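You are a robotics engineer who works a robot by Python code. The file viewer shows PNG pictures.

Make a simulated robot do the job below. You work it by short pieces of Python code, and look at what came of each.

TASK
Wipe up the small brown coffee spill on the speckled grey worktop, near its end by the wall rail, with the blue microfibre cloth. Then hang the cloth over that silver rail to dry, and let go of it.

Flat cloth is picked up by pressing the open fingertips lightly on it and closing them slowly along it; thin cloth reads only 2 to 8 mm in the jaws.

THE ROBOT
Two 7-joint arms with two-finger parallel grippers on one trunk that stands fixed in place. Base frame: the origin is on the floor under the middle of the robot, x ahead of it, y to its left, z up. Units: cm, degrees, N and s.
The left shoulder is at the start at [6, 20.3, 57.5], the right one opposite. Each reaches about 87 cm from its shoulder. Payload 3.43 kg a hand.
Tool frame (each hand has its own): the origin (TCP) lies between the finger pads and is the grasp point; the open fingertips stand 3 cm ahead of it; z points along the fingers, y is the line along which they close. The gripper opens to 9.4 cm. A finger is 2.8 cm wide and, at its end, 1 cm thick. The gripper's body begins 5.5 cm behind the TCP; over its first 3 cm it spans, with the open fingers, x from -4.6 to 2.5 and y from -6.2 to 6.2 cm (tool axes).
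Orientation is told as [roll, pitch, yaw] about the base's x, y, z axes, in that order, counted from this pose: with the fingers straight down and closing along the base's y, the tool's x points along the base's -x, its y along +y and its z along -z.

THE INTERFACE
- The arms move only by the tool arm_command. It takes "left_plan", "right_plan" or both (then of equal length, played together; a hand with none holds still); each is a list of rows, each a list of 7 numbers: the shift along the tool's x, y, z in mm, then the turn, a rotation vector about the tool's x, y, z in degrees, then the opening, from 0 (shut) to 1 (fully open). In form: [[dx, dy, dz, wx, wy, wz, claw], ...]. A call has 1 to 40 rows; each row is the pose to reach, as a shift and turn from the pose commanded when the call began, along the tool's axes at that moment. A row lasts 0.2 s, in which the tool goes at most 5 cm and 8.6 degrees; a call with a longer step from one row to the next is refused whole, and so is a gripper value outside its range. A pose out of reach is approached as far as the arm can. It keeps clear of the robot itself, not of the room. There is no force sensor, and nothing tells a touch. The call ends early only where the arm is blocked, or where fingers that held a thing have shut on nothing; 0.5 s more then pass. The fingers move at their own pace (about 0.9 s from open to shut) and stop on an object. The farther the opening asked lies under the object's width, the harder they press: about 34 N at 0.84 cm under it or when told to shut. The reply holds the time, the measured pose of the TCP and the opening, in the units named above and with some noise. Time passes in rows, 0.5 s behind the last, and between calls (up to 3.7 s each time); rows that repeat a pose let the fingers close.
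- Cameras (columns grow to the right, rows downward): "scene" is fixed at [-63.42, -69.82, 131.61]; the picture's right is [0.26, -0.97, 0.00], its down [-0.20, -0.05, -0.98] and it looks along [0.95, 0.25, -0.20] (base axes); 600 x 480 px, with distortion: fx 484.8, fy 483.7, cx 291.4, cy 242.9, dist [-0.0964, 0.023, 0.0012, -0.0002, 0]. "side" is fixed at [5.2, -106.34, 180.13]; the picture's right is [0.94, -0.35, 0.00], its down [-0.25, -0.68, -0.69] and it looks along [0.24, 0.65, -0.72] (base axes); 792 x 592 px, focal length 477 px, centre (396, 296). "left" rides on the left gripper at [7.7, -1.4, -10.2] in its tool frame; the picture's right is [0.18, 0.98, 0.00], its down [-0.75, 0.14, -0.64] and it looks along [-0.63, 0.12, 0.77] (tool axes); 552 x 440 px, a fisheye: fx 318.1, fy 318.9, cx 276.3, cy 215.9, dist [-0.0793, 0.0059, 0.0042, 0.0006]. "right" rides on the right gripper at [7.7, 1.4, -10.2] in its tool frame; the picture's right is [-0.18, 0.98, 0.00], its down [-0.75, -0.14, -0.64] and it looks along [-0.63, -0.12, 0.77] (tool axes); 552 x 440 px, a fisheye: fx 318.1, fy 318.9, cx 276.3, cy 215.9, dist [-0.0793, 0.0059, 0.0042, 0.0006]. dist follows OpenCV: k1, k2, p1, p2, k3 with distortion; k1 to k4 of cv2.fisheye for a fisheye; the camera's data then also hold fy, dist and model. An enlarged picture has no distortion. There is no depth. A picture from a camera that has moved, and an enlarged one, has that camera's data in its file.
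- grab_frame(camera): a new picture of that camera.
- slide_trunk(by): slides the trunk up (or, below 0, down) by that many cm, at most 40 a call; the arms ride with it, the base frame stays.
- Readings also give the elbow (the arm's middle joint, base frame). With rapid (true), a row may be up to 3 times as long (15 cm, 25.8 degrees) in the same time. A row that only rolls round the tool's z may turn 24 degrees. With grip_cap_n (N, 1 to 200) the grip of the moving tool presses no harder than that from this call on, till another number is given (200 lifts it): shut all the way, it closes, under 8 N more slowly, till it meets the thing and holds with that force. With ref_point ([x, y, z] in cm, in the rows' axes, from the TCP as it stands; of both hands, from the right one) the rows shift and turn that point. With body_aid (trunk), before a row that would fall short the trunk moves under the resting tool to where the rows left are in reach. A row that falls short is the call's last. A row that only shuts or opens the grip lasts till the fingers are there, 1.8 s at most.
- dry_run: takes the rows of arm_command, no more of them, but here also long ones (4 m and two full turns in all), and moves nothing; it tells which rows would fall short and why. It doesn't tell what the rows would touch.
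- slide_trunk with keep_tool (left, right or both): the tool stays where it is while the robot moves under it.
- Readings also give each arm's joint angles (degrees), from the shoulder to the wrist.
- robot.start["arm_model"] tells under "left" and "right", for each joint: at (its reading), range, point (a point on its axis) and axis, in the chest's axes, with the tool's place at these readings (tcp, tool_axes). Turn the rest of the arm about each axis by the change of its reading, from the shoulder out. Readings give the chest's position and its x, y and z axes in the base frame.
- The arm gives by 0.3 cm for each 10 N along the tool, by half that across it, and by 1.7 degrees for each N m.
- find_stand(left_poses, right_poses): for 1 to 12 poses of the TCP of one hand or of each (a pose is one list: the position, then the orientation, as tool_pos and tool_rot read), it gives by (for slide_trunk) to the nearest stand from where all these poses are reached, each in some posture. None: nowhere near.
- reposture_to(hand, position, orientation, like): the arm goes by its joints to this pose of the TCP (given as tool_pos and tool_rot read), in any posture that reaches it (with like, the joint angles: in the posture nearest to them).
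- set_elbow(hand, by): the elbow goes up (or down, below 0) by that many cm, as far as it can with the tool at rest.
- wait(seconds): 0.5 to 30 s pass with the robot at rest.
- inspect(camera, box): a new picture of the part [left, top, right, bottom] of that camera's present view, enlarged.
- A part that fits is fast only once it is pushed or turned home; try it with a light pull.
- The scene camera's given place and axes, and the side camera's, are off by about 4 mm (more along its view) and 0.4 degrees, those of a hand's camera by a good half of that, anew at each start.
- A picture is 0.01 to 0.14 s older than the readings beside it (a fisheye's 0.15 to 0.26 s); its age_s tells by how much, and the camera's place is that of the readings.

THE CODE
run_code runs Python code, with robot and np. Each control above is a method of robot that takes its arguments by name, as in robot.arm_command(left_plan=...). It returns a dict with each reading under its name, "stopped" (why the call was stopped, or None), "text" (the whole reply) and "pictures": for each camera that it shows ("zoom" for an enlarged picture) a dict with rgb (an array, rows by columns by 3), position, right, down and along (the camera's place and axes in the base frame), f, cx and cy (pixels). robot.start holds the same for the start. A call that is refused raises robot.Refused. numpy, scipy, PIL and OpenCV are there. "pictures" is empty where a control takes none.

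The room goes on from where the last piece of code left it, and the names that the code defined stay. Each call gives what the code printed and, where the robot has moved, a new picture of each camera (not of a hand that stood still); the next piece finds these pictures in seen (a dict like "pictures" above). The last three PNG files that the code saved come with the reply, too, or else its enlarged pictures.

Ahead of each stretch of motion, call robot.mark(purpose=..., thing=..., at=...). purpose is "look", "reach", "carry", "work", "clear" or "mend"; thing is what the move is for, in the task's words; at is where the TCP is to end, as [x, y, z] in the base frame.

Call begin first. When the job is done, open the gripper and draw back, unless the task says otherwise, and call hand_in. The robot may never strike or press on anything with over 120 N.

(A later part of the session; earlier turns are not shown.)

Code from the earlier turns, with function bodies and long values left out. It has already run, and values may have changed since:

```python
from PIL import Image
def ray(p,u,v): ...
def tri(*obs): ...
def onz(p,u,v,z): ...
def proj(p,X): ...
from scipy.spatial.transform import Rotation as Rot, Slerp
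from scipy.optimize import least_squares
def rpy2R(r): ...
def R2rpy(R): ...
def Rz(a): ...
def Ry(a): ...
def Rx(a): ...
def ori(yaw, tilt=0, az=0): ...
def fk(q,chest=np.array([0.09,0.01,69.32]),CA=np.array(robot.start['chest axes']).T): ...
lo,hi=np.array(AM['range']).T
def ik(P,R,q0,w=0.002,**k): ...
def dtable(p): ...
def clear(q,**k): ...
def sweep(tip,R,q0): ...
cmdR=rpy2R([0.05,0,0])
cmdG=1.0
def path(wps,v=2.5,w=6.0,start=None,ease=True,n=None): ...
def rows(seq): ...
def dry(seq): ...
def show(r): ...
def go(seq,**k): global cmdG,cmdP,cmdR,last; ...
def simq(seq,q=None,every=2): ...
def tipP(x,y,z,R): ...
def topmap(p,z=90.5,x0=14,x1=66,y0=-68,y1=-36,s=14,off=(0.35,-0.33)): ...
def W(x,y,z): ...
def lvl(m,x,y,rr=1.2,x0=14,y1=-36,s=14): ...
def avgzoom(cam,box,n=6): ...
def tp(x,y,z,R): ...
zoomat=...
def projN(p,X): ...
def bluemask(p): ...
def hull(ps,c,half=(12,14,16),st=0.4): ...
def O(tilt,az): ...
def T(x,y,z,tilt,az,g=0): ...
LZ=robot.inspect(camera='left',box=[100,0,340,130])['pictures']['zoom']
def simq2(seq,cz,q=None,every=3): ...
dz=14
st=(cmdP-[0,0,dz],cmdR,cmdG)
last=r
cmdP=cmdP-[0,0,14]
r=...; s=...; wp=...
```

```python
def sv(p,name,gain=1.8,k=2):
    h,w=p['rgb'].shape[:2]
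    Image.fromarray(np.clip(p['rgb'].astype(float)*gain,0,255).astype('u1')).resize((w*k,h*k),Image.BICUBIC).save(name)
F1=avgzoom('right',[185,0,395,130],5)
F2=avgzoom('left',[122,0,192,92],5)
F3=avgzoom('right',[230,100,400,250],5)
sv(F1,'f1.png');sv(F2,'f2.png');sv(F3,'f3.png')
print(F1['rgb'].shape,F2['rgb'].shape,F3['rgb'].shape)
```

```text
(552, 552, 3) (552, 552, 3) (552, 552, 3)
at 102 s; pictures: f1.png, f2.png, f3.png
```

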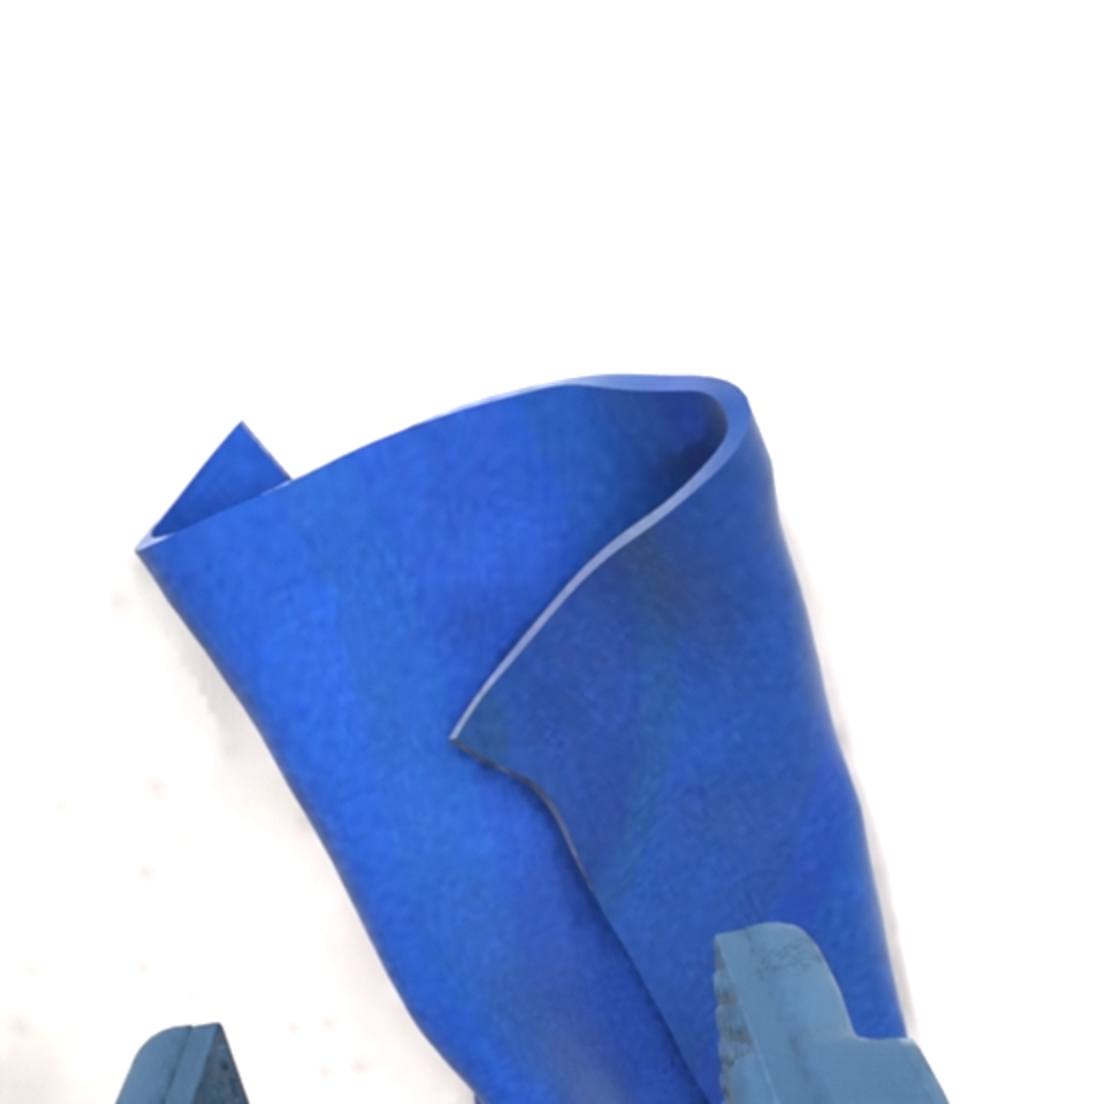

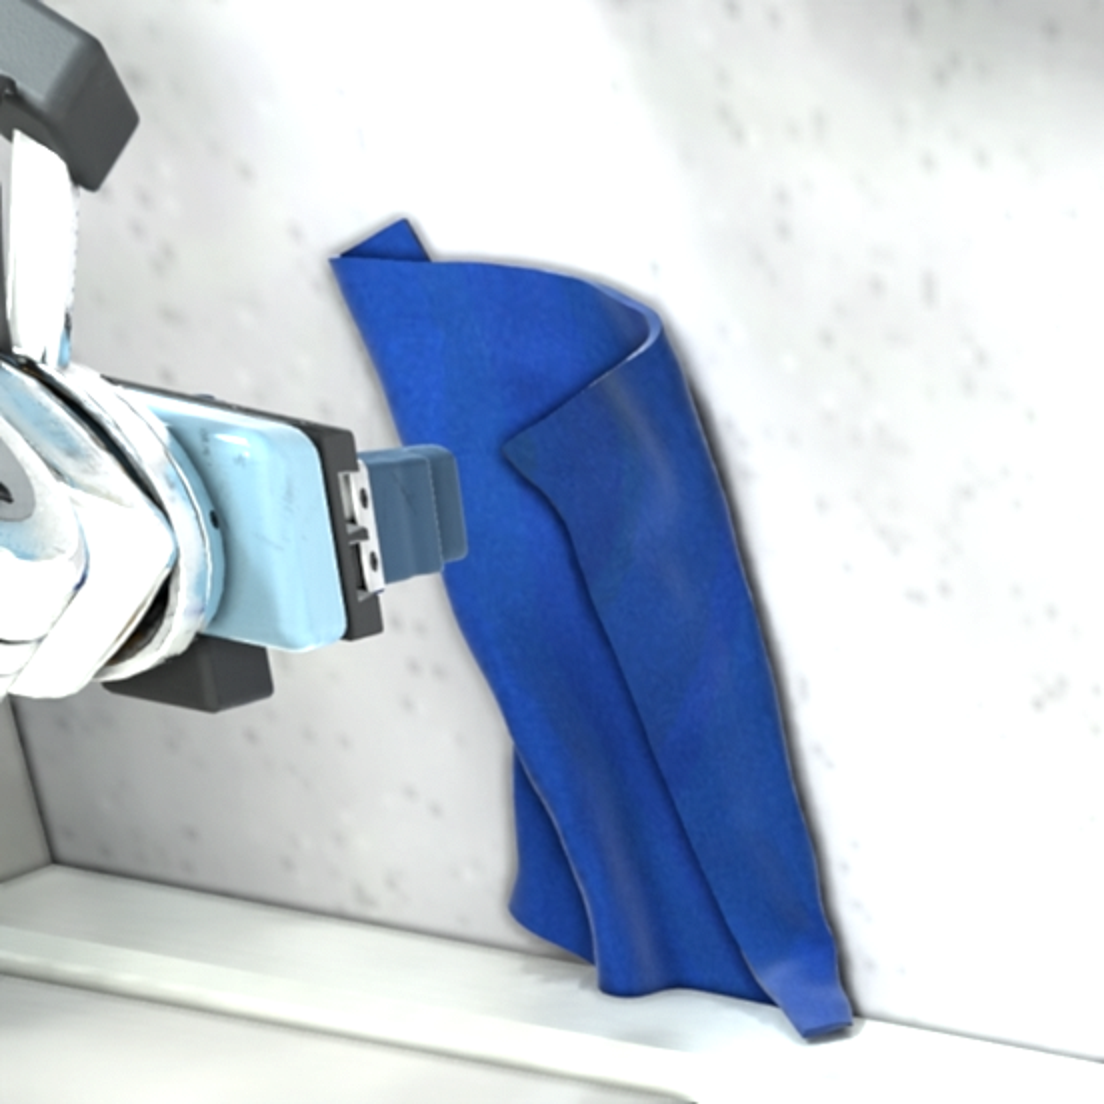

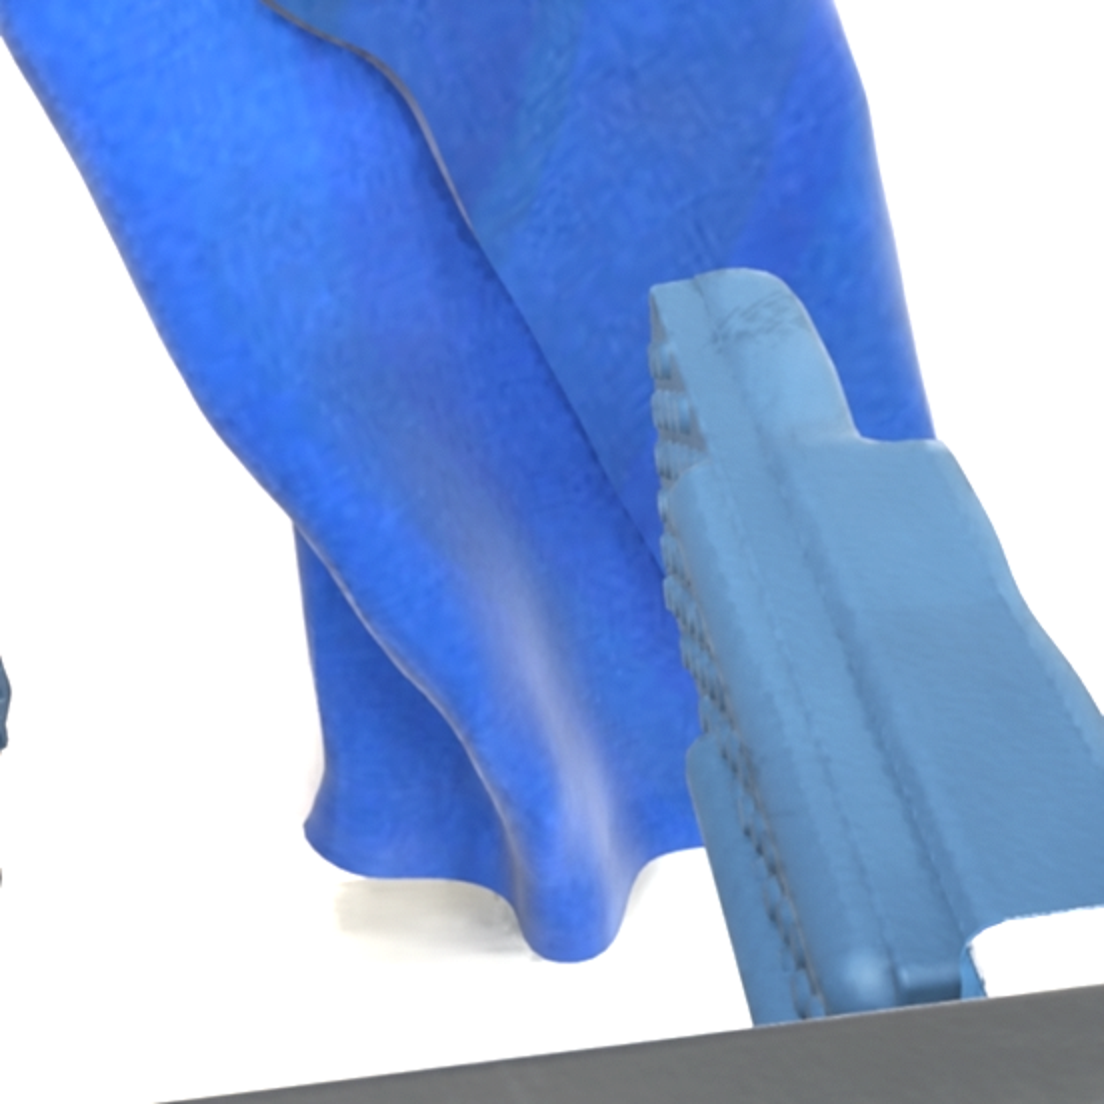

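```python
def h2(uv): return (uv[0]/2-0.25,uv[1]/2-0.25)
for n,a,b in [('a',(136,551),(330,259)),('b',(242,421),(406,218)),('d',(450,738),(503,447)),('c',(745,410),(660,325)),('cross',(291,479),(430,261))]:
    print(n,tri((F1,*h2(a)),(F2,*h2(b))),onz(F1,*h2(a),0.7))
print([onz(F1,*h2(uv),1.0) for uv in [(136,551),(190,625),(250,710),(330,855),(410,1015),(291,479),(400,430),(500,396)]])
```

```text
a (array([ 4.127e+01, -2.424e+01,  4.000e-02]), [0.39, 0.39]) [ 40.82 -23.98   0.7 ]
b (array([ 39.58, -21.34,   0.3 ]), [0.39, 0.39]) [ 39.17 -21.27   0.7 ]
d (array([ 45.8 , -18.68,   0.46]), [0.32, 0.32]) [ 45.43 -18.53   0.7 ]
c (array([ 40.92, -12.17,   1.91]), [0.3, 0.3]) [ 40.75 -11.96   0.7 ]
cross (array([ 40.66, -20.74,   0.09]), [0.38, 0.38]) [ 40.23 -20.62   0.7 ]
[array([ 40.78, -23.91,   1.  ]), array([ 42.23, -23.29,   1.  ]), array([ 44.01, -22.57,   1.  ]), array([ 47.32, -21.69,   1.  ]), array([ 51.57, -20.76,   1.  ]), array([ 40.2 , -20.57,   1.  ]), array([ 39.83, -18.36,   1.  ]), array([ 39.67, -16.43,   1.  ])]
at 102 s; pictures: none, as the robot has not moved
```

```python
s=path([((42.6,-21.3,8),ori(10),0.6),((42.2,-21.75,5),ori(12),0.6)],v=2.5)
s=s[:-1]+path([((42.2,-21.75,3.3),ori(12),0.6)],v=0.6,start=s[-2],ease=False)
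t=dry(s);print(len(s),t);simq2(s,55.4,every=2)
if t.startswith('every'):
    robot.mark(purpose='mend',thing='blue microfibre cloth',at=[42.2,-21.75,3.3])
    r=go(s)
    F1=avgzoom('right',[170,60,390,270],2);sv(F1,'f1.png',1.3)
```

```text
12 every row is in reach
0 [ 45.3 -18.3  18.3] [ -6.  60. -13. 113. -49.  11.  47.] 0.0 elbow [ 37.5 -22.7  69.4]
2 [ 44.  -19.7  14.5] [ -6.  66. -18. 112. -52.   5.  46.] 0.0 elbow [ 38.7 -21.6  66.4]
4 [ 42.9 -20.9   9.8] [ -6.  74. -22. 108. -53.  -2.  45.] 0.0 elbow [ 39.9 -20.1  62.1]
6 [ 42.3 -21.7   5.7] [ -6.  81. -25. 103. -53.  -5.  43.] 0.0 elbow [ 40.4 -19.3  58. ]
8 [ 42.2 -21.7   4.8] [ -5.  83. -25. 102. -53.  -6.  43.] 0.0 elbow [ 40.4 -19.2  57. ]
10 [ 42.2 -21.7   3.8] [ -5.  84. -25. 101. -53.  -6.  43.] 0.0 elbow [ 40.5 -19.1  56. ]
11 [ 42.2 -21.8   3.3] [ -4.  85. -25. 100. -53.  -6.  43.] 0.0 elbow [ 40.5 -19.1  55.5]
t 104.7 stopped None pos [42.15, -21.81, 3.51] rot [-0.1, 0.0, 11.9] w 5.63 q [-4.9, 84.6, -25.4, 100.7, -51.8, -6.6, 41.9] elbow [40.58, -18.68, 55.76] chest [0.14, 0.02, 55.36]
   cmd [ 42.2  -21.75   3.3 ] [ 0.  0. 12.] err [-0.05 -0.06  0.21] clear 19.8 21.2 18.3
at 105 s; pictures: scene, right, side, f1.png
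```

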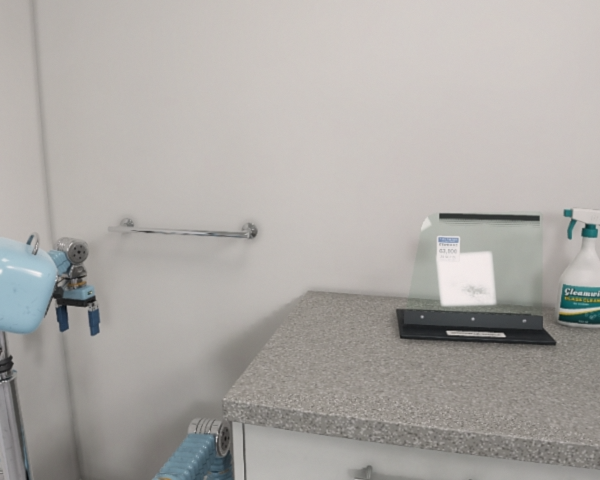

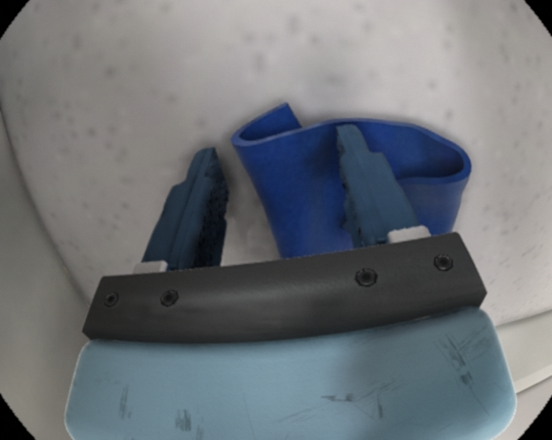

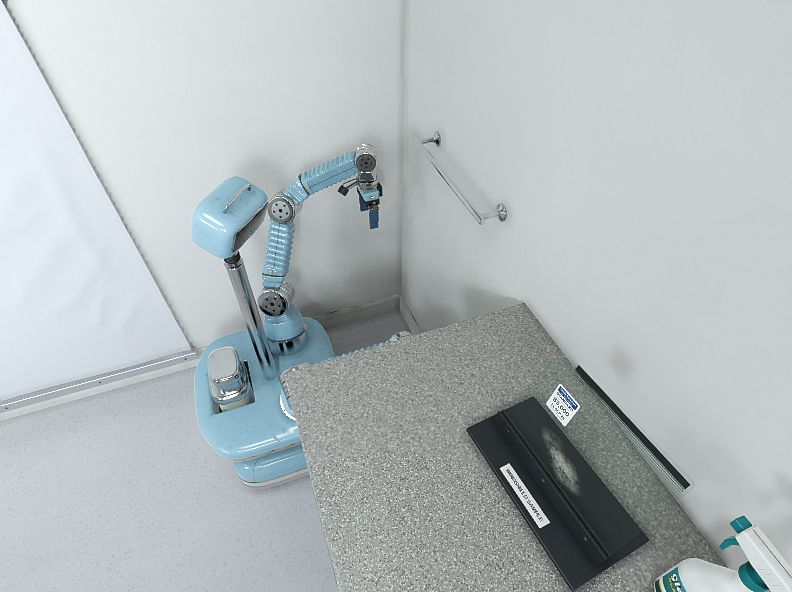

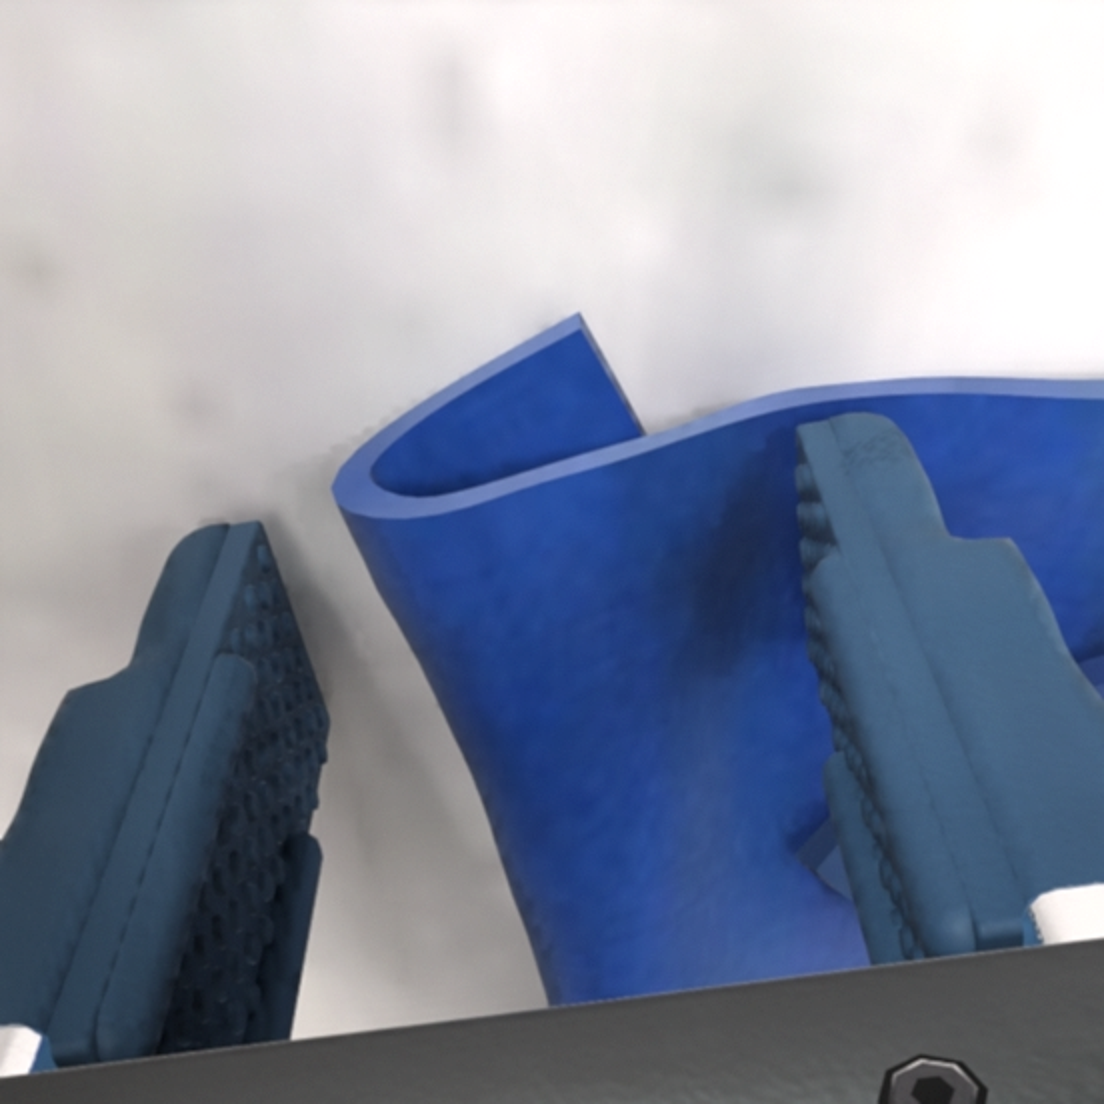

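```python
r=go([(cmdP.copy(),cmdR,g) for g in list(np.linspace(0.6,0,11)[1:])+[0]])
F1=avgzoom('right',[170,60,390,270],2);sv(F1,'f1.png',1.3)
```

```text
t 108.4 stopped None pos [42.13, -21.81, 3.57] rot [0.0, -0.2, 12.1] w 0.81 q [-5.0, 84.5, -25.5, 100.8, -51.8, -6.9, 41.7] elbow [40.37, -19.01, 55.97] chest [0.13, 0.02, 55.35]
   cmd [ 42.2  -21.75   3.3 ] [ 0.  0. 12.] err [-0.07 -0.06  0.27] clear 19.8 21.2 18.3
at 108 s; pictures: scene, right, side, f1.png
```

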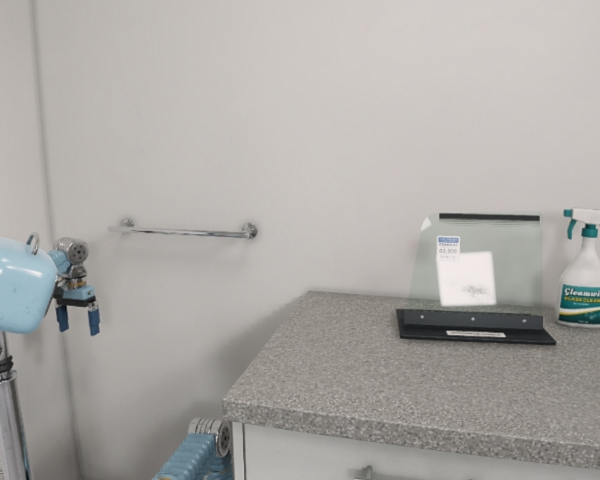

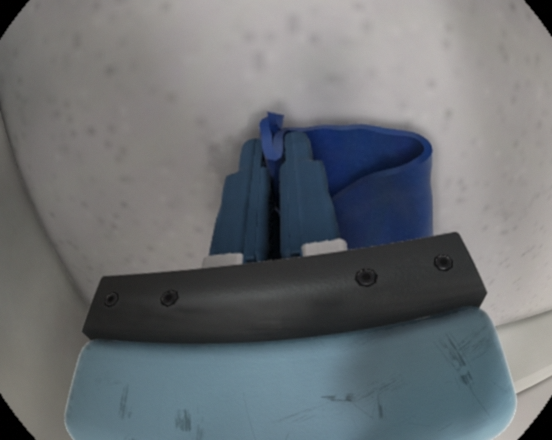

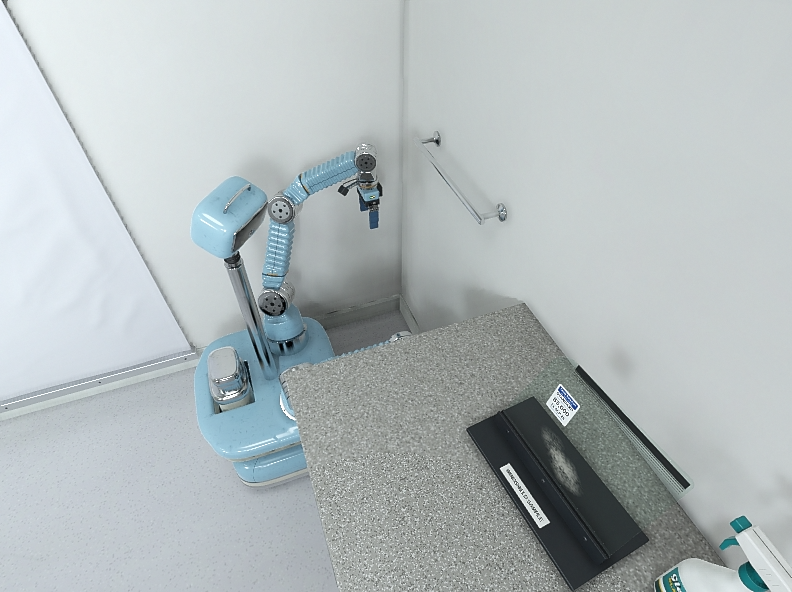

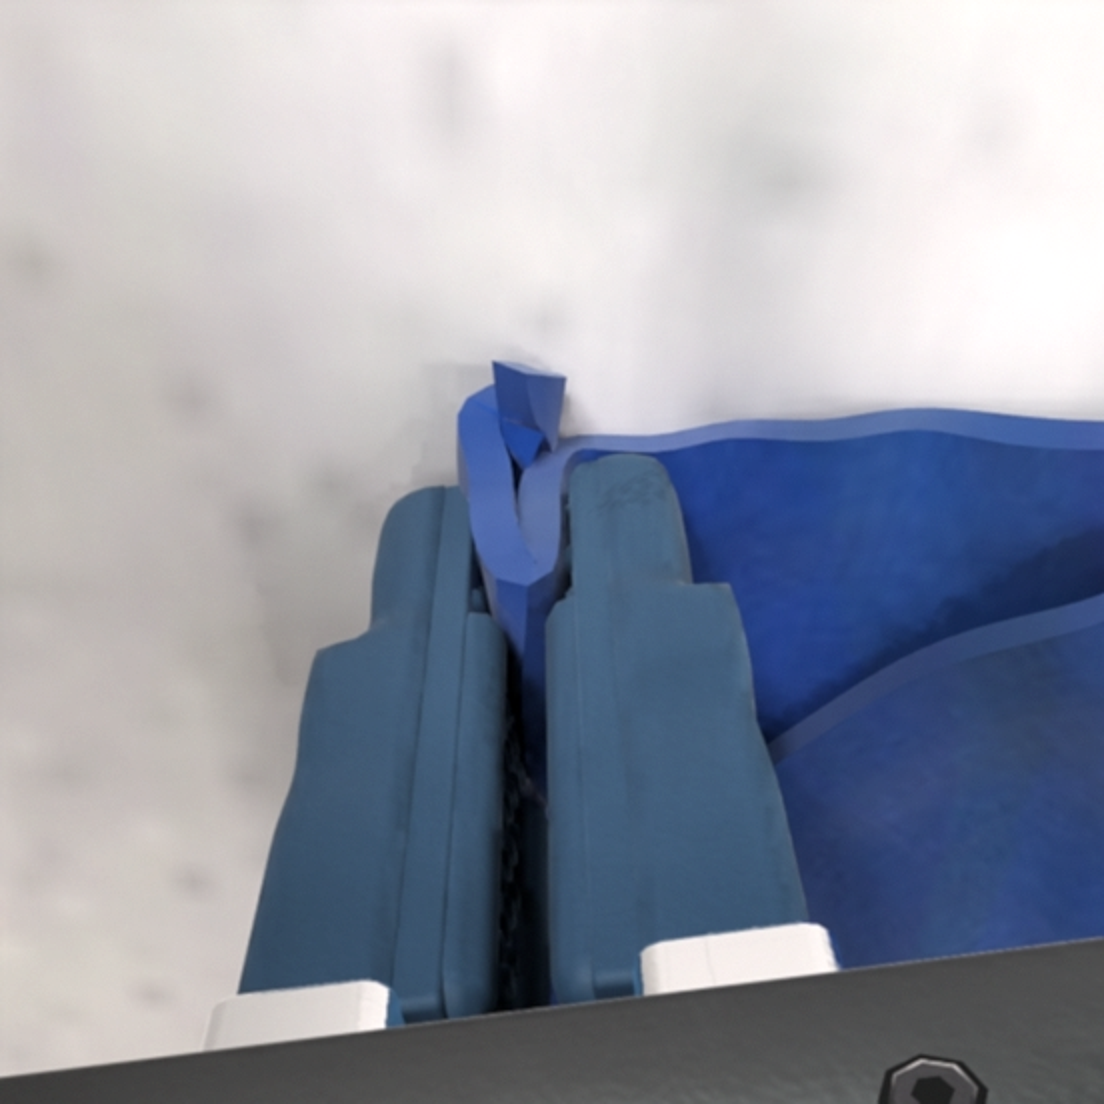

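```python
wp=[((45,-20,17),ori(12,0,0),0),((51,-14,42),ori(25,5,0),0),((51,-11,72),ori(55,30,0),0),((47,-10,95),ori(85,70,5),0),((44,-10,108),ori(100,85,10),0)]
s=path(wp,v=3.6,w=7)
t=dry(s);print(len(s),t);simq2(s,55.4,every=2)
```

```text
33 every row is in reach
0 [ 42.4 -21.7   4.3] [ -5.  83. -24. 101. -52.  -5.  42.] 0.0 elbow [ 40.5 -19.4  56.6]
2 [ 43.6 -21.   10.2] [ -5.  73. -21. 107. -54.   0.  41.] 0.0 elbow [ 39.8 -21.1  62.4]
4 [ 45. -20.  17.] [ -3.  61. -14. 112. -53.  10.  37.] 0.0 elbow [ 37.8 -23.9  68.3]
6 [ 46.8 -18.6  23.7] [ -3.  52.  -7. 114. -51.  19.  32.] 0.0 elbow [ 35.1 -25.7  73.2]
8 [ 48.9 -16.7  30.3] [ -3.  44.  -0. 113. -46.  29.  25.] 0.0 elbow [ 32.4 -26.8  76.7]
10 [ 50.6 -15.   36.9] [ -3.  38.   6. 111. -41.  38.  19.] 0.0 elbow [ 29.8 -27.3  79.5]
12 [ 51.  -13.8  43.7] [ -4.  31.  10. 110. -39.  45.  14.] 0.0 elbow [ 26.5 -27.7  82.2]
14 [ 51.  -12.9  50.7] [ -7.  23.  13. 109. -39.  49.   9.] 0.0 elbow [ 22.6 -27.9  84.8]
16 [ 51.  -12.1  57.8] [ -9.  17.  16. 107. -39.  54.   3.] 0.0 elbow [ 19.1 -28.3  86.4]
18 [ 51.  -11.5  64.9] [-11.  12.  18. 102. -39.  59.  -5.] 0.0 elbow [ 16.3 -28.6  87.4]
20 [ 51.  -11.   71.8] [-12.   9.  21.  96. -39.  63. -14.] 0.0 elbow [ 14.4 -28.8  87.9]
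22 [ 50.5 -10.6  78.3] [-15.   5.  23.  94. -46.  63. -18.] 0.0 elbow [ 11.8 -29.1  88.4]
24 [ 49.3 -10.3  84.7] [-17.   1.  25.  93. -52.  60. -23.] 0.0 elbow [  9.2 -29.6  88.6]
26 [ 47.9 -10.   91. ] [-18.  -3.  26.  91. -56.  56. -29.] 0.0 elbow [  6.9 -30.2  88.5]
28 [ 46.4 -10.   97.7] [-20.  -5.  27.  87. -59.  53. -38.] 0.0 elbow [  5.8 -30.5  88.5]
30 [ 44.9 -10.  104.5] [-22.  -4.  28.  78. -60.  52. -47.] 0.0 elbow [  6.1 -30.3  88.5]
32 [ 44. -10. 108.] [-23.  -3.  29.  73. -60.  52. -53.] 0.0 elbow [  6.6 -30.   88.6]
at 108 s; pictures: scene, side
```

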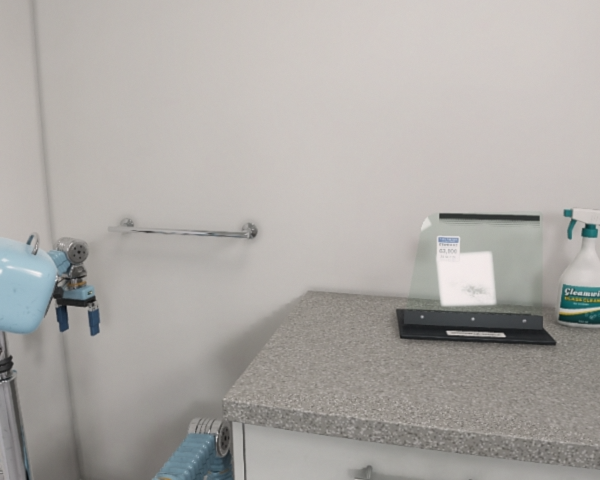

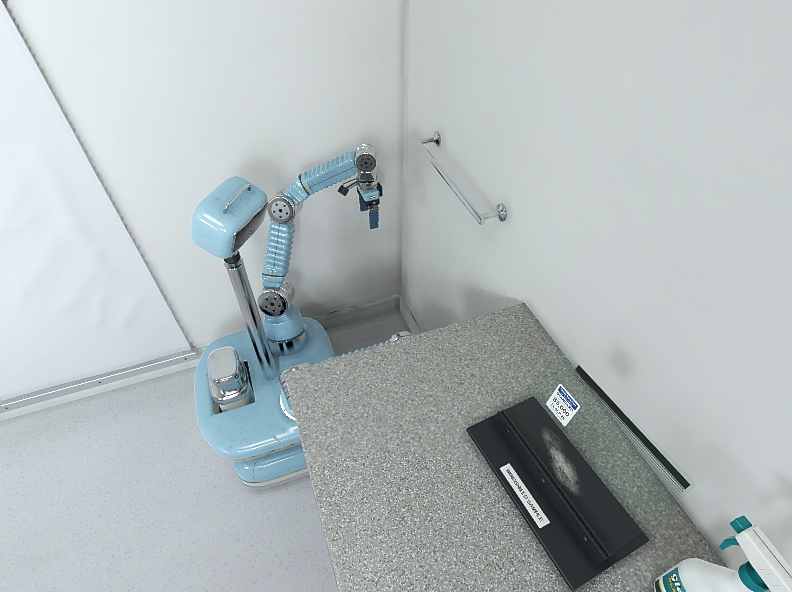

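```python
wp=[((45,-20,17),ori(12,0,0),0),((50,-15,38),ori(22,4,0),0),((51,-13,52),ori(35,12,0),0)]
s=path(wp,v=3.2,w=7)
t=dry(s);print(len(s),t)
if t.startswith('every'):
    robot.mark(purpose='mend',thing='blue microfibre cloth',at=[44.0,-10.0,122.0])
    r=go(s)
    if not r['stopped'] and r['right_gripper_width']>0.25 and r['right_elbow'][1]>-30.5:
        r=robot.slide_trunk(by=14);last=r;cmdP=cmdP+[0,0,14];show(r);print(r['text'])
```

```text
18 every row is in reach
t 112.7 stopped None pos [50.94, -13.02, 52.1] rot [-6.8, -9.6, 35.5] w 0.74 q [-3.1, 21.9, 17.5, 108.4, -38.0, 52.1, 6.4] elbow [22.2, -28.75, 85.01] chest [0.12, 0.01, 55.37]
   cmd [ 51. -13.  52.] [-7.  -9.8 35.6] err [-0.06 -0.02  0.1 ] clear 11.2 11.2 11.2
t 115.1 stopped None pos [50.97, -12.92, 66.04] rot [-6.8, -10.0, 35.7] w 0.74 q [-2.4, 21.8, 18.1, 108.8, -38.5, 51.5, 6.5] elbow [21.81, -28.93, 98.87] chest [0.2, 0.12, 69.37]
   cmd [ 51. -13.  66.] [-7.  -9.8 35.6] err [-0.03  0.08  0.04] clear 13.0 13.7 13.7
clock: 115.1
left_tool_pos: [42.51, 20.4, 97.7]
left_tool_rot: [0.1, 0.1, 0.0]
left_gripper_width: 9.41
left_joint angles: [-22.6, 12.3, 2.9, 60.1, -20.7, 115.1, 17.9]
left_elbow: [15.77, 27.44, 102.02]
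right_tool_pos: [50.97, -12.92, 66.04]
right_tool_rot: [-6.8, -10.0, 35.7]
right_gripper_width: 0.74
right_joint angles: [-2.4, 21.8, 18.1, 108.8, -38.5, 51.5, 6.5]
right_elbow: [21.81, -28.93, 98.87]
trunk travel left (down, up): [-25.0, 0.0]
chest position: [0.2, 0.12, 69.37]
chest axes: [[1.0, 0.0, -0.0023], [0.0, 1.0, -0.0001], [0.0023, 0.0001, 1.0]]
at 115 s; pictures: scene, right, left, side
```

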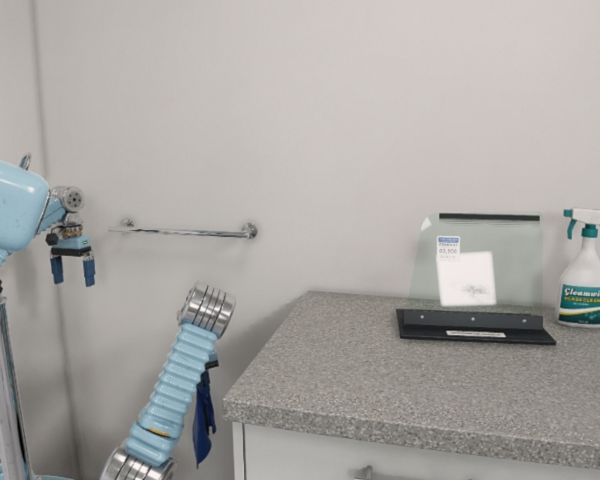

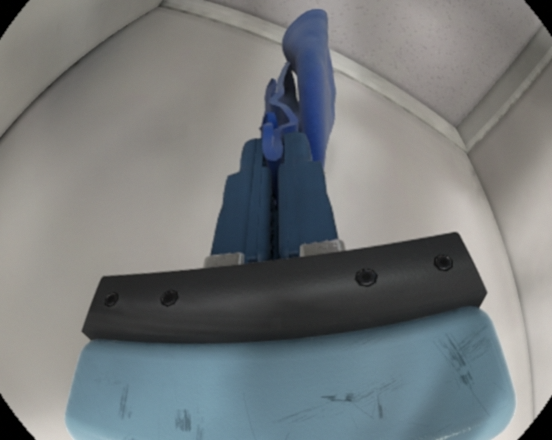

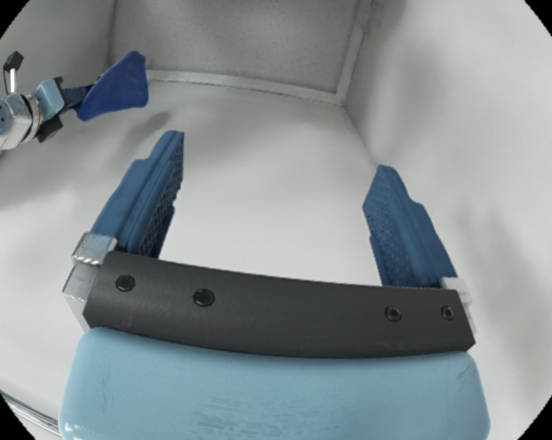

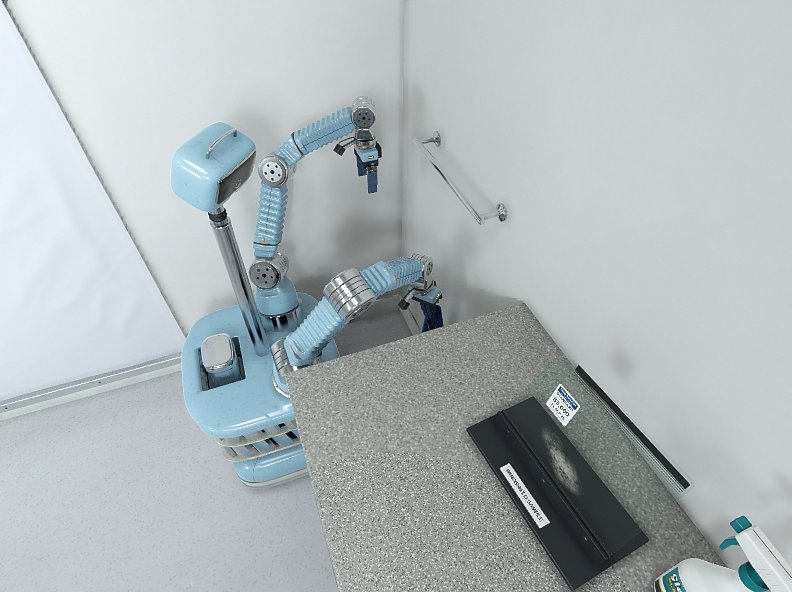

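```python
print('left wall',onz(LZ,530,400,0.0),onz(seen['left'],372,0,0.0))
MOD=robot.start['arm_model'];CH=np.array([0.11,0,69.4]);CAx=np.array(robot.start['chest axes']).T
def fk2(side,q):
    M=MOD[side];R=np.eye(3);t=np.zeros(3);pts=[]
    for i in range(7):
        p=np.array(M['point'][i]);a=np.array(M['axis'][i]);a=a/np.linalg.norm(a)
        pts.append(R@p+t);Ri=Rot.from_rotvec(a*np.radians(q[i]-M['at'][i])).as_matrix();t=R@(p-Ri@p)+t;R=R@Ri
    return CAx@(R@np.array(M['tcp'])+t)+CH,CAx@R@np.array(M['tool_axes']).T,np.array([CAx@p+CH for p in pts])
def sim(side,seq,q=None,every=3):
    q=np.array(last[side+'_joint angles'],float) if q is None else q
    for i,(P,R,g) in enumerate(seq):
        q0=q.copy()
        def f(q):
            p,T_,_=fk2(side,q);return np.r_[p-P,np.degrees(Rot.from_matrix(T_@R.T).as_rotvec())*0.4,0.002*(q-q0)]
        s_=least_squares(f,np.clip(q0,lo+.01,hi-.01),bounds=(lo,hi));q=s_.x
        if i%every==0 or i==len(seq)-1:
            pts=fk2(side,q)[2];print(side[0],i,np.round(P,1),q.round(0),round(np.linalg.norm(s_.fun[:6]),2),'el',pts[3].round(0),'wr',pts[5].round(0))
    return q
LC=(np.array([42.48,20.28,97.65]),rpy2R([0.05,0,0]),1.0)
def rowsL(seq):
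    return [[float(x) for x in np.r_[LC[1].T@(np.array(P)-LC[0])*10,np.degrees(Rot.from_matrix(LC[1].T@R).as_rotvec()),g]] for P,R,g in seq]
def plans(sl,sr):
    d={}
    if sl: d['left_plan']=rowsL(sl)
    if sr: d['right_plan']=rows(sr)
    return d
def dry2(sl,sr): return robot.dry_run(**plans(sl,sr))['text']
def go2(sl,sr,**k):
    global LC,cmdP,cmdR,cmdG,last
    r=robot.arm_command(**plans(sl,sr),**k);last=r
    if sl: LC=(np.array(sl[-1][0],float),sl[-1][1],float(sl[-1][2]))
    if sr: cmdP,cmdR,cmdG=np.array(sr[-1][0],float),sr[-1][1],float(sr[-1][2])
    show(r)
    print('L pos',r['left_tool_pos'],'rot',r['left_tool_rot'],'w',r['left_gripper_width'],'q',r['left_joint angles'],'elbow',r['left_elbow'],'err',(np.array(r['left_tool_pos'])-LC[0]).round(2),round(np.degrees(Rot.from_matrix(rpy2R(r['left_tool_rot']).T@LC[1]).magnitude()),1))
    if r['stopped']: print(r['text'])
    return r
def both(wl,wr,v=2.5,w=6,sl0=None,sr0=None):
    sl0=sl0 or LC;sr0=sr0 or (cmdP,cmdR,cmdG)
    n=max(len(path(wl,v,w,start=sl0)),len(path(wr,v,w,start=sr0)))
    return path(wl,v,w,start=sl0,n=n),path(wr,v,w,start=sr0,n=n)
sl,sr=both([((40,10,99),ori(-45,80,-45),0.7)],[((48.5,-11,86),ori(55,32,0),0),((46,-10,108),ori(85,68,5),0),((45,-9,122),ori(100,85,10),0)],v=3.2,w=7)
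print(len(sl),dry2(sl,sr));sim('left',sl);sim('right',sr)
```

```text
left wall [63.79 46.98  0.  ] [25.57 49.71  0.  ]
20 every row is in reach
l 0 [42.4 20.1 97.7] [-23.  12.   3.  61. -21. 113.  18.] 0.0 el [ 16.  28. 102.] wr [ 42.  20. 118.]
l 3 [42.1 18.6 97.9] [-23.   4.   4.  72. -19.  99.  15.] 0.0 el [ 11.  30. 102.] wr [ 38.  21. 118.]
l 6 [41.7 16.9 98.1] [-24.  -4.   5.  83. -16.  83.  11.] 0.0 el [  7.  32. 102.] wr [ 33.  21. 116.]
l 9 [41.2 15.1 98.3] [-25. -12.   3.  94. -12.  67.   4.] 0.0 el [  3.  33. 101.] wr [ 30.  22. 114.]
l 12 [40.8 13.4 98.6] [-29. -18.  -1. 104.  -7.  50.  -4.] 0.0 el [ -0.  35. 100.] wr [ 27.  23. 111.]
l 15 [40.4 11.7 98.8] [-37. -23.  -7. 113.  -1.  34. -16.] 0.0 el [-2. 38. 98.] wr [ 26.  24. 107.]
l 18 [40.  10.2 99. ] [-51. -26. -19. 121.   4.  20. -29.] 0.0 el [-1. 41. 96.] wr [ 26.  24. 103.]
l 19 [40. 10. 99.] [-53. -27. -20. 121.   5.  18. -30.] 0.0 el [-0. 41. 96.] wr [ 26.  24. 103.]
r 0 [ 50.9 -12.9  66.9] [ -3.  21.  18. 109. -39.  52.   6.] 0.0 el [ 22. -29.  99.] wr [ 46. -13.  87.]
r 3 [ 49.8 -11.9  75.3] [ -6.  13.  22. 108. -40.  56.   0.] 0.0 el [ 17. -29. 101.] wr [ 42. -12.  94.]
r 6 [ 48.7 -11.1  84.6] [ -8.   5.  25. 103. -40.  61.  -9.] 0.0 el [ 12. -30. 102.] wr [ 38. -11. 102.]
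r 9 [ 47.5 -10.6  93.9] [-11.  -1.  28.  99. -47.  61. -17.] 0.0 el [  8. -30. 103.] wr [ 33. -10. 108.]
r 12 [ 46.5 -10.2 103.3] [-13.  -5.  30.  94. -53.  57. -28.] 0.0 el [  6. -30. 103.] wr [ 29. -11. 113.]
r 15 [ 45.6  -9.7 112.6] [-15.  -5.  32.  85. -58.  54. -40.] 0.0 el [  5. -30. 103.] wr [ 26. -12. 118.]
r 18 [ 45.1  -9.1 121.1] [-18.  -1.  35.  73. -62.  53. -51.] 0.0 el [  8. -30. 103.] wr [ 25. -12. 123.]
r 19 [ 45.  -9. 122.] [-18.  -1.  35.  71. -63.  53. -52.] 0.0 el [  8. -29. 103.] wr [ 25. -13. 124.]
at 119 s; pictures: scene, side
```

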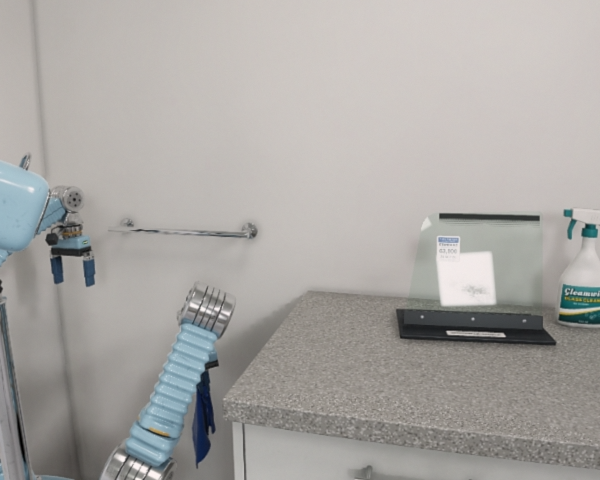

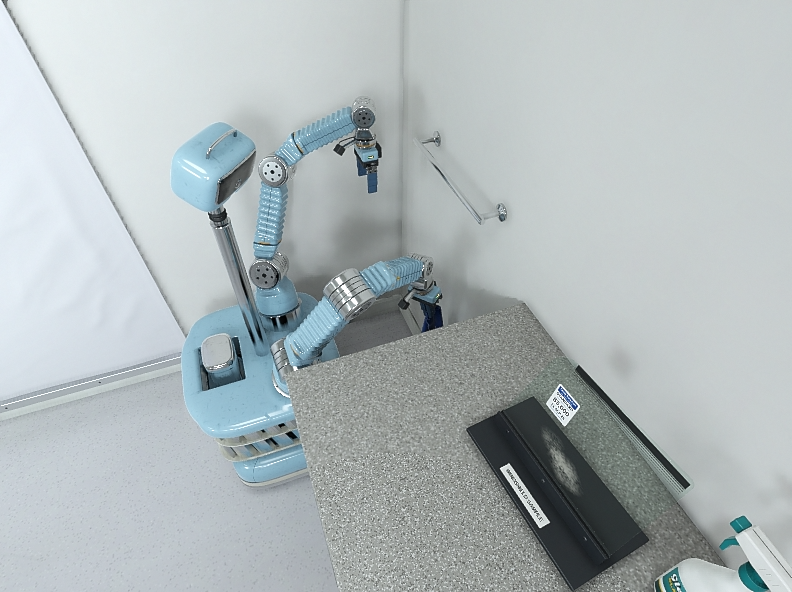

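```python
sl,sr=both([((44,9,102),ori(-50,60,-50),0.7)],[((48.5,-11,86),ori(55,32,0),0),((46,-10,109),ori(85,68,5),0),((45,-9,124),ori(100,85,10),0)],v=3.0,w=7)
t=dry2(sl,sr);print(len(sl),t);ql=sim('left',sl,every=5);sim('right',sr,every=10)
if 'short' not in t and fk2('left',ql)[2][3][1]<36:
    robot.mark(purpose='mend',thing='blue microfibre cloth',at=[45.0,-9.0,124.0])
    r=go2(sl,sr)
    B1=zoomat('scene',(48,-7,109),75,'b1.png');B2=zoomat('side',(48,-7,110),60,'b2.png')
```

```text
22 every row is in reach
l 0 [42.5 20.1 97.7] [-23.  12.   3.  61. -21. 114.  17.] 0.0 el [ 16.  27. 102.] wr [ 42.  20. 118.]
l 5 [42.9 17.5 98.7] [-23.   5.   5.  69. -17.  99.  11.] 0.0 el [ 12.  29. 102.] wr [ 38.  20. 119.]
l 10 [43.2 14.6 99.8] [-23.  -1.   6.  78. -12.  82.   1.] 0.0 el [  9.  31. 102.] wr [ 35.  21. 117.]
l 15 [ 43.6  11.8 100.9] [-24.  -6.   4.  87.  -3.  65. -14.] 0.0 el [  6.  32. 102.] wr [ 33.  22. 115.]
l 20 [ 44.    9.2 101.9] [-27.  -9.  -1.  94.  11.  52. -34.] 0.0 el [  4.  33. 102.] wr [ 33.  23. 112.]
l 21 [ 44.   9. 102.] [-27.  -9.  -2.  94.  12.  51. -35.] 0.0 el [  4.  33. 102.] wr [ 33.  23. 112.]
r 0 [ 50.9 -12.9  66.9] [ -3.  21.  18. 109. -39.  52.   6.] 0.0 el [ 22. -29.  99.] wr [ 46. -13.  87.]
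r 10 [ 47.4 -10.6  94.9] [-12.  -1.  29.  98. -47.  61. -18.] 0.0 el [  8. -30. 103.] wr [ 33. -10. 109.]
r 20 [ 45.   -9.1 123.1] [-20.   2.  36.  66. -63.  57. -54.] 0.0 el [  9. -29. 103.] wr [ 25. -12. 125.]
r 21 [ 45.  -9. 124.] [-20.   3.  37.  64. -64.  57. -55.] 0.0 el [ 10. -29. 103.] wr [ 25. -13. 126.]
t 124.9 stopped None pos [44.89, -8.97, 124.04] rot [-84.6, 0.0, 99.9] w 0.65 q [-22.3, 3.1, 35.9, 63.1, -64.4, 58.4, -55.3] elbow [9.35, -28.14, 102.85] chest [0.12, 0.03, 69.48]
   cmd [ 45.  -9. 124.] [-85.  -0. 100.] err [-0.11  0.03  0.04] clear 14.3 16.9 16.9
L pos [44.03, 9.01, 102.12] rot [-0.2, -60.2, -50.0] w 6.71 q [-26.1, -9.3, -0.6, 93.8, 12.7, 51.1, -35.6] elbow [4.25, 32.95, 101.74] err [0.03 0.01 0.12] 0.3
at 126 s; pictures: scene, right, left, side, b1.png, b2.png
```

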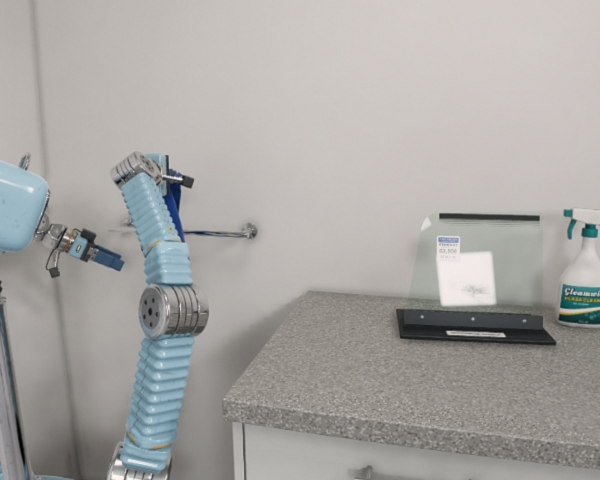

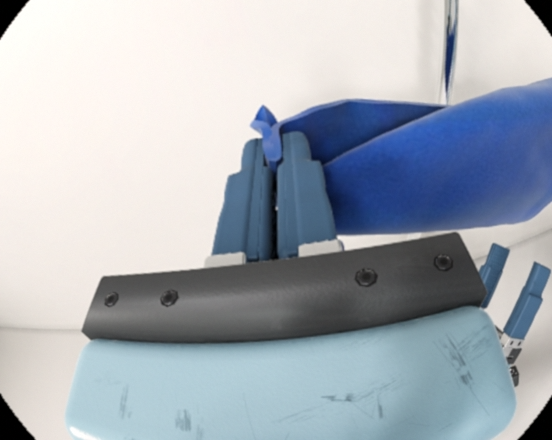

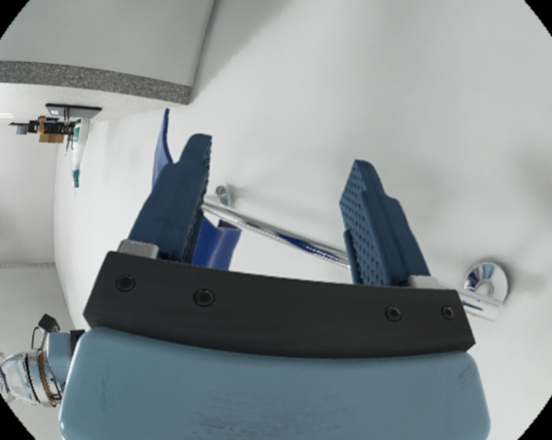

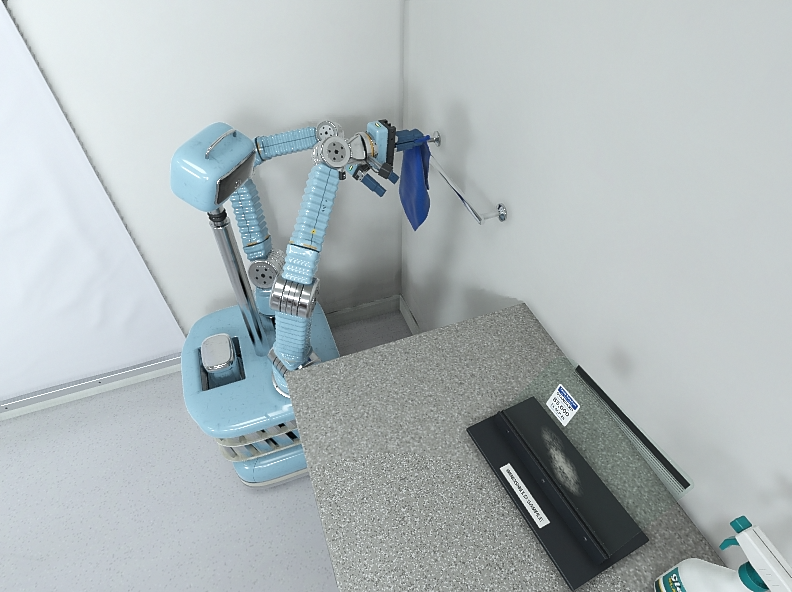

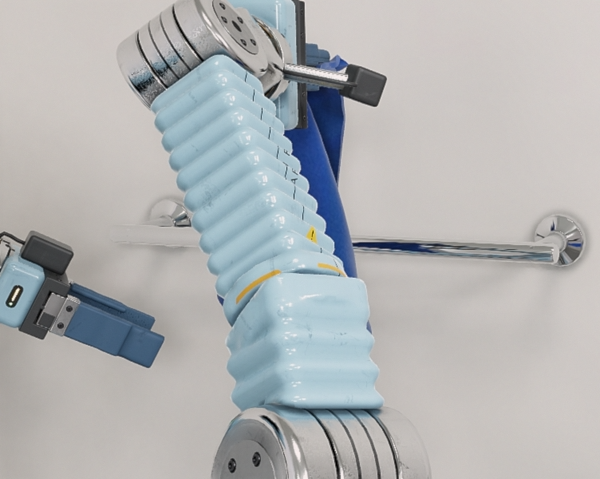

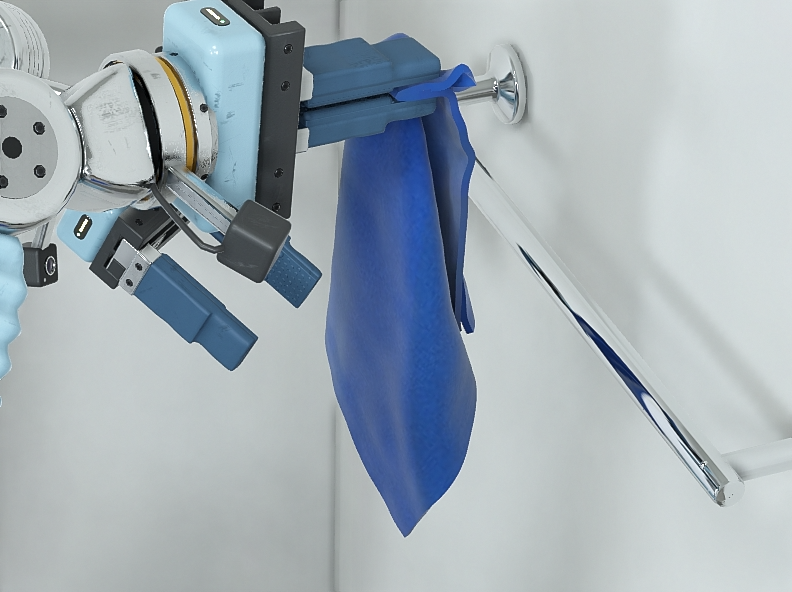

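```python
G1=avgzoom('left',[120,95,300,285],1);sv(G1,'g1.png',1.3)
G2=avgzoom('right',[380,50,551,260],1);sv(G2,'g2.png',1.0)
G3=avgzoom('side',[385,150,450,235],1);sv(G3,'g3.png',1.3,1)
```

```text
at 127 s; pictures: g1.png, g2.png, g3.png
```

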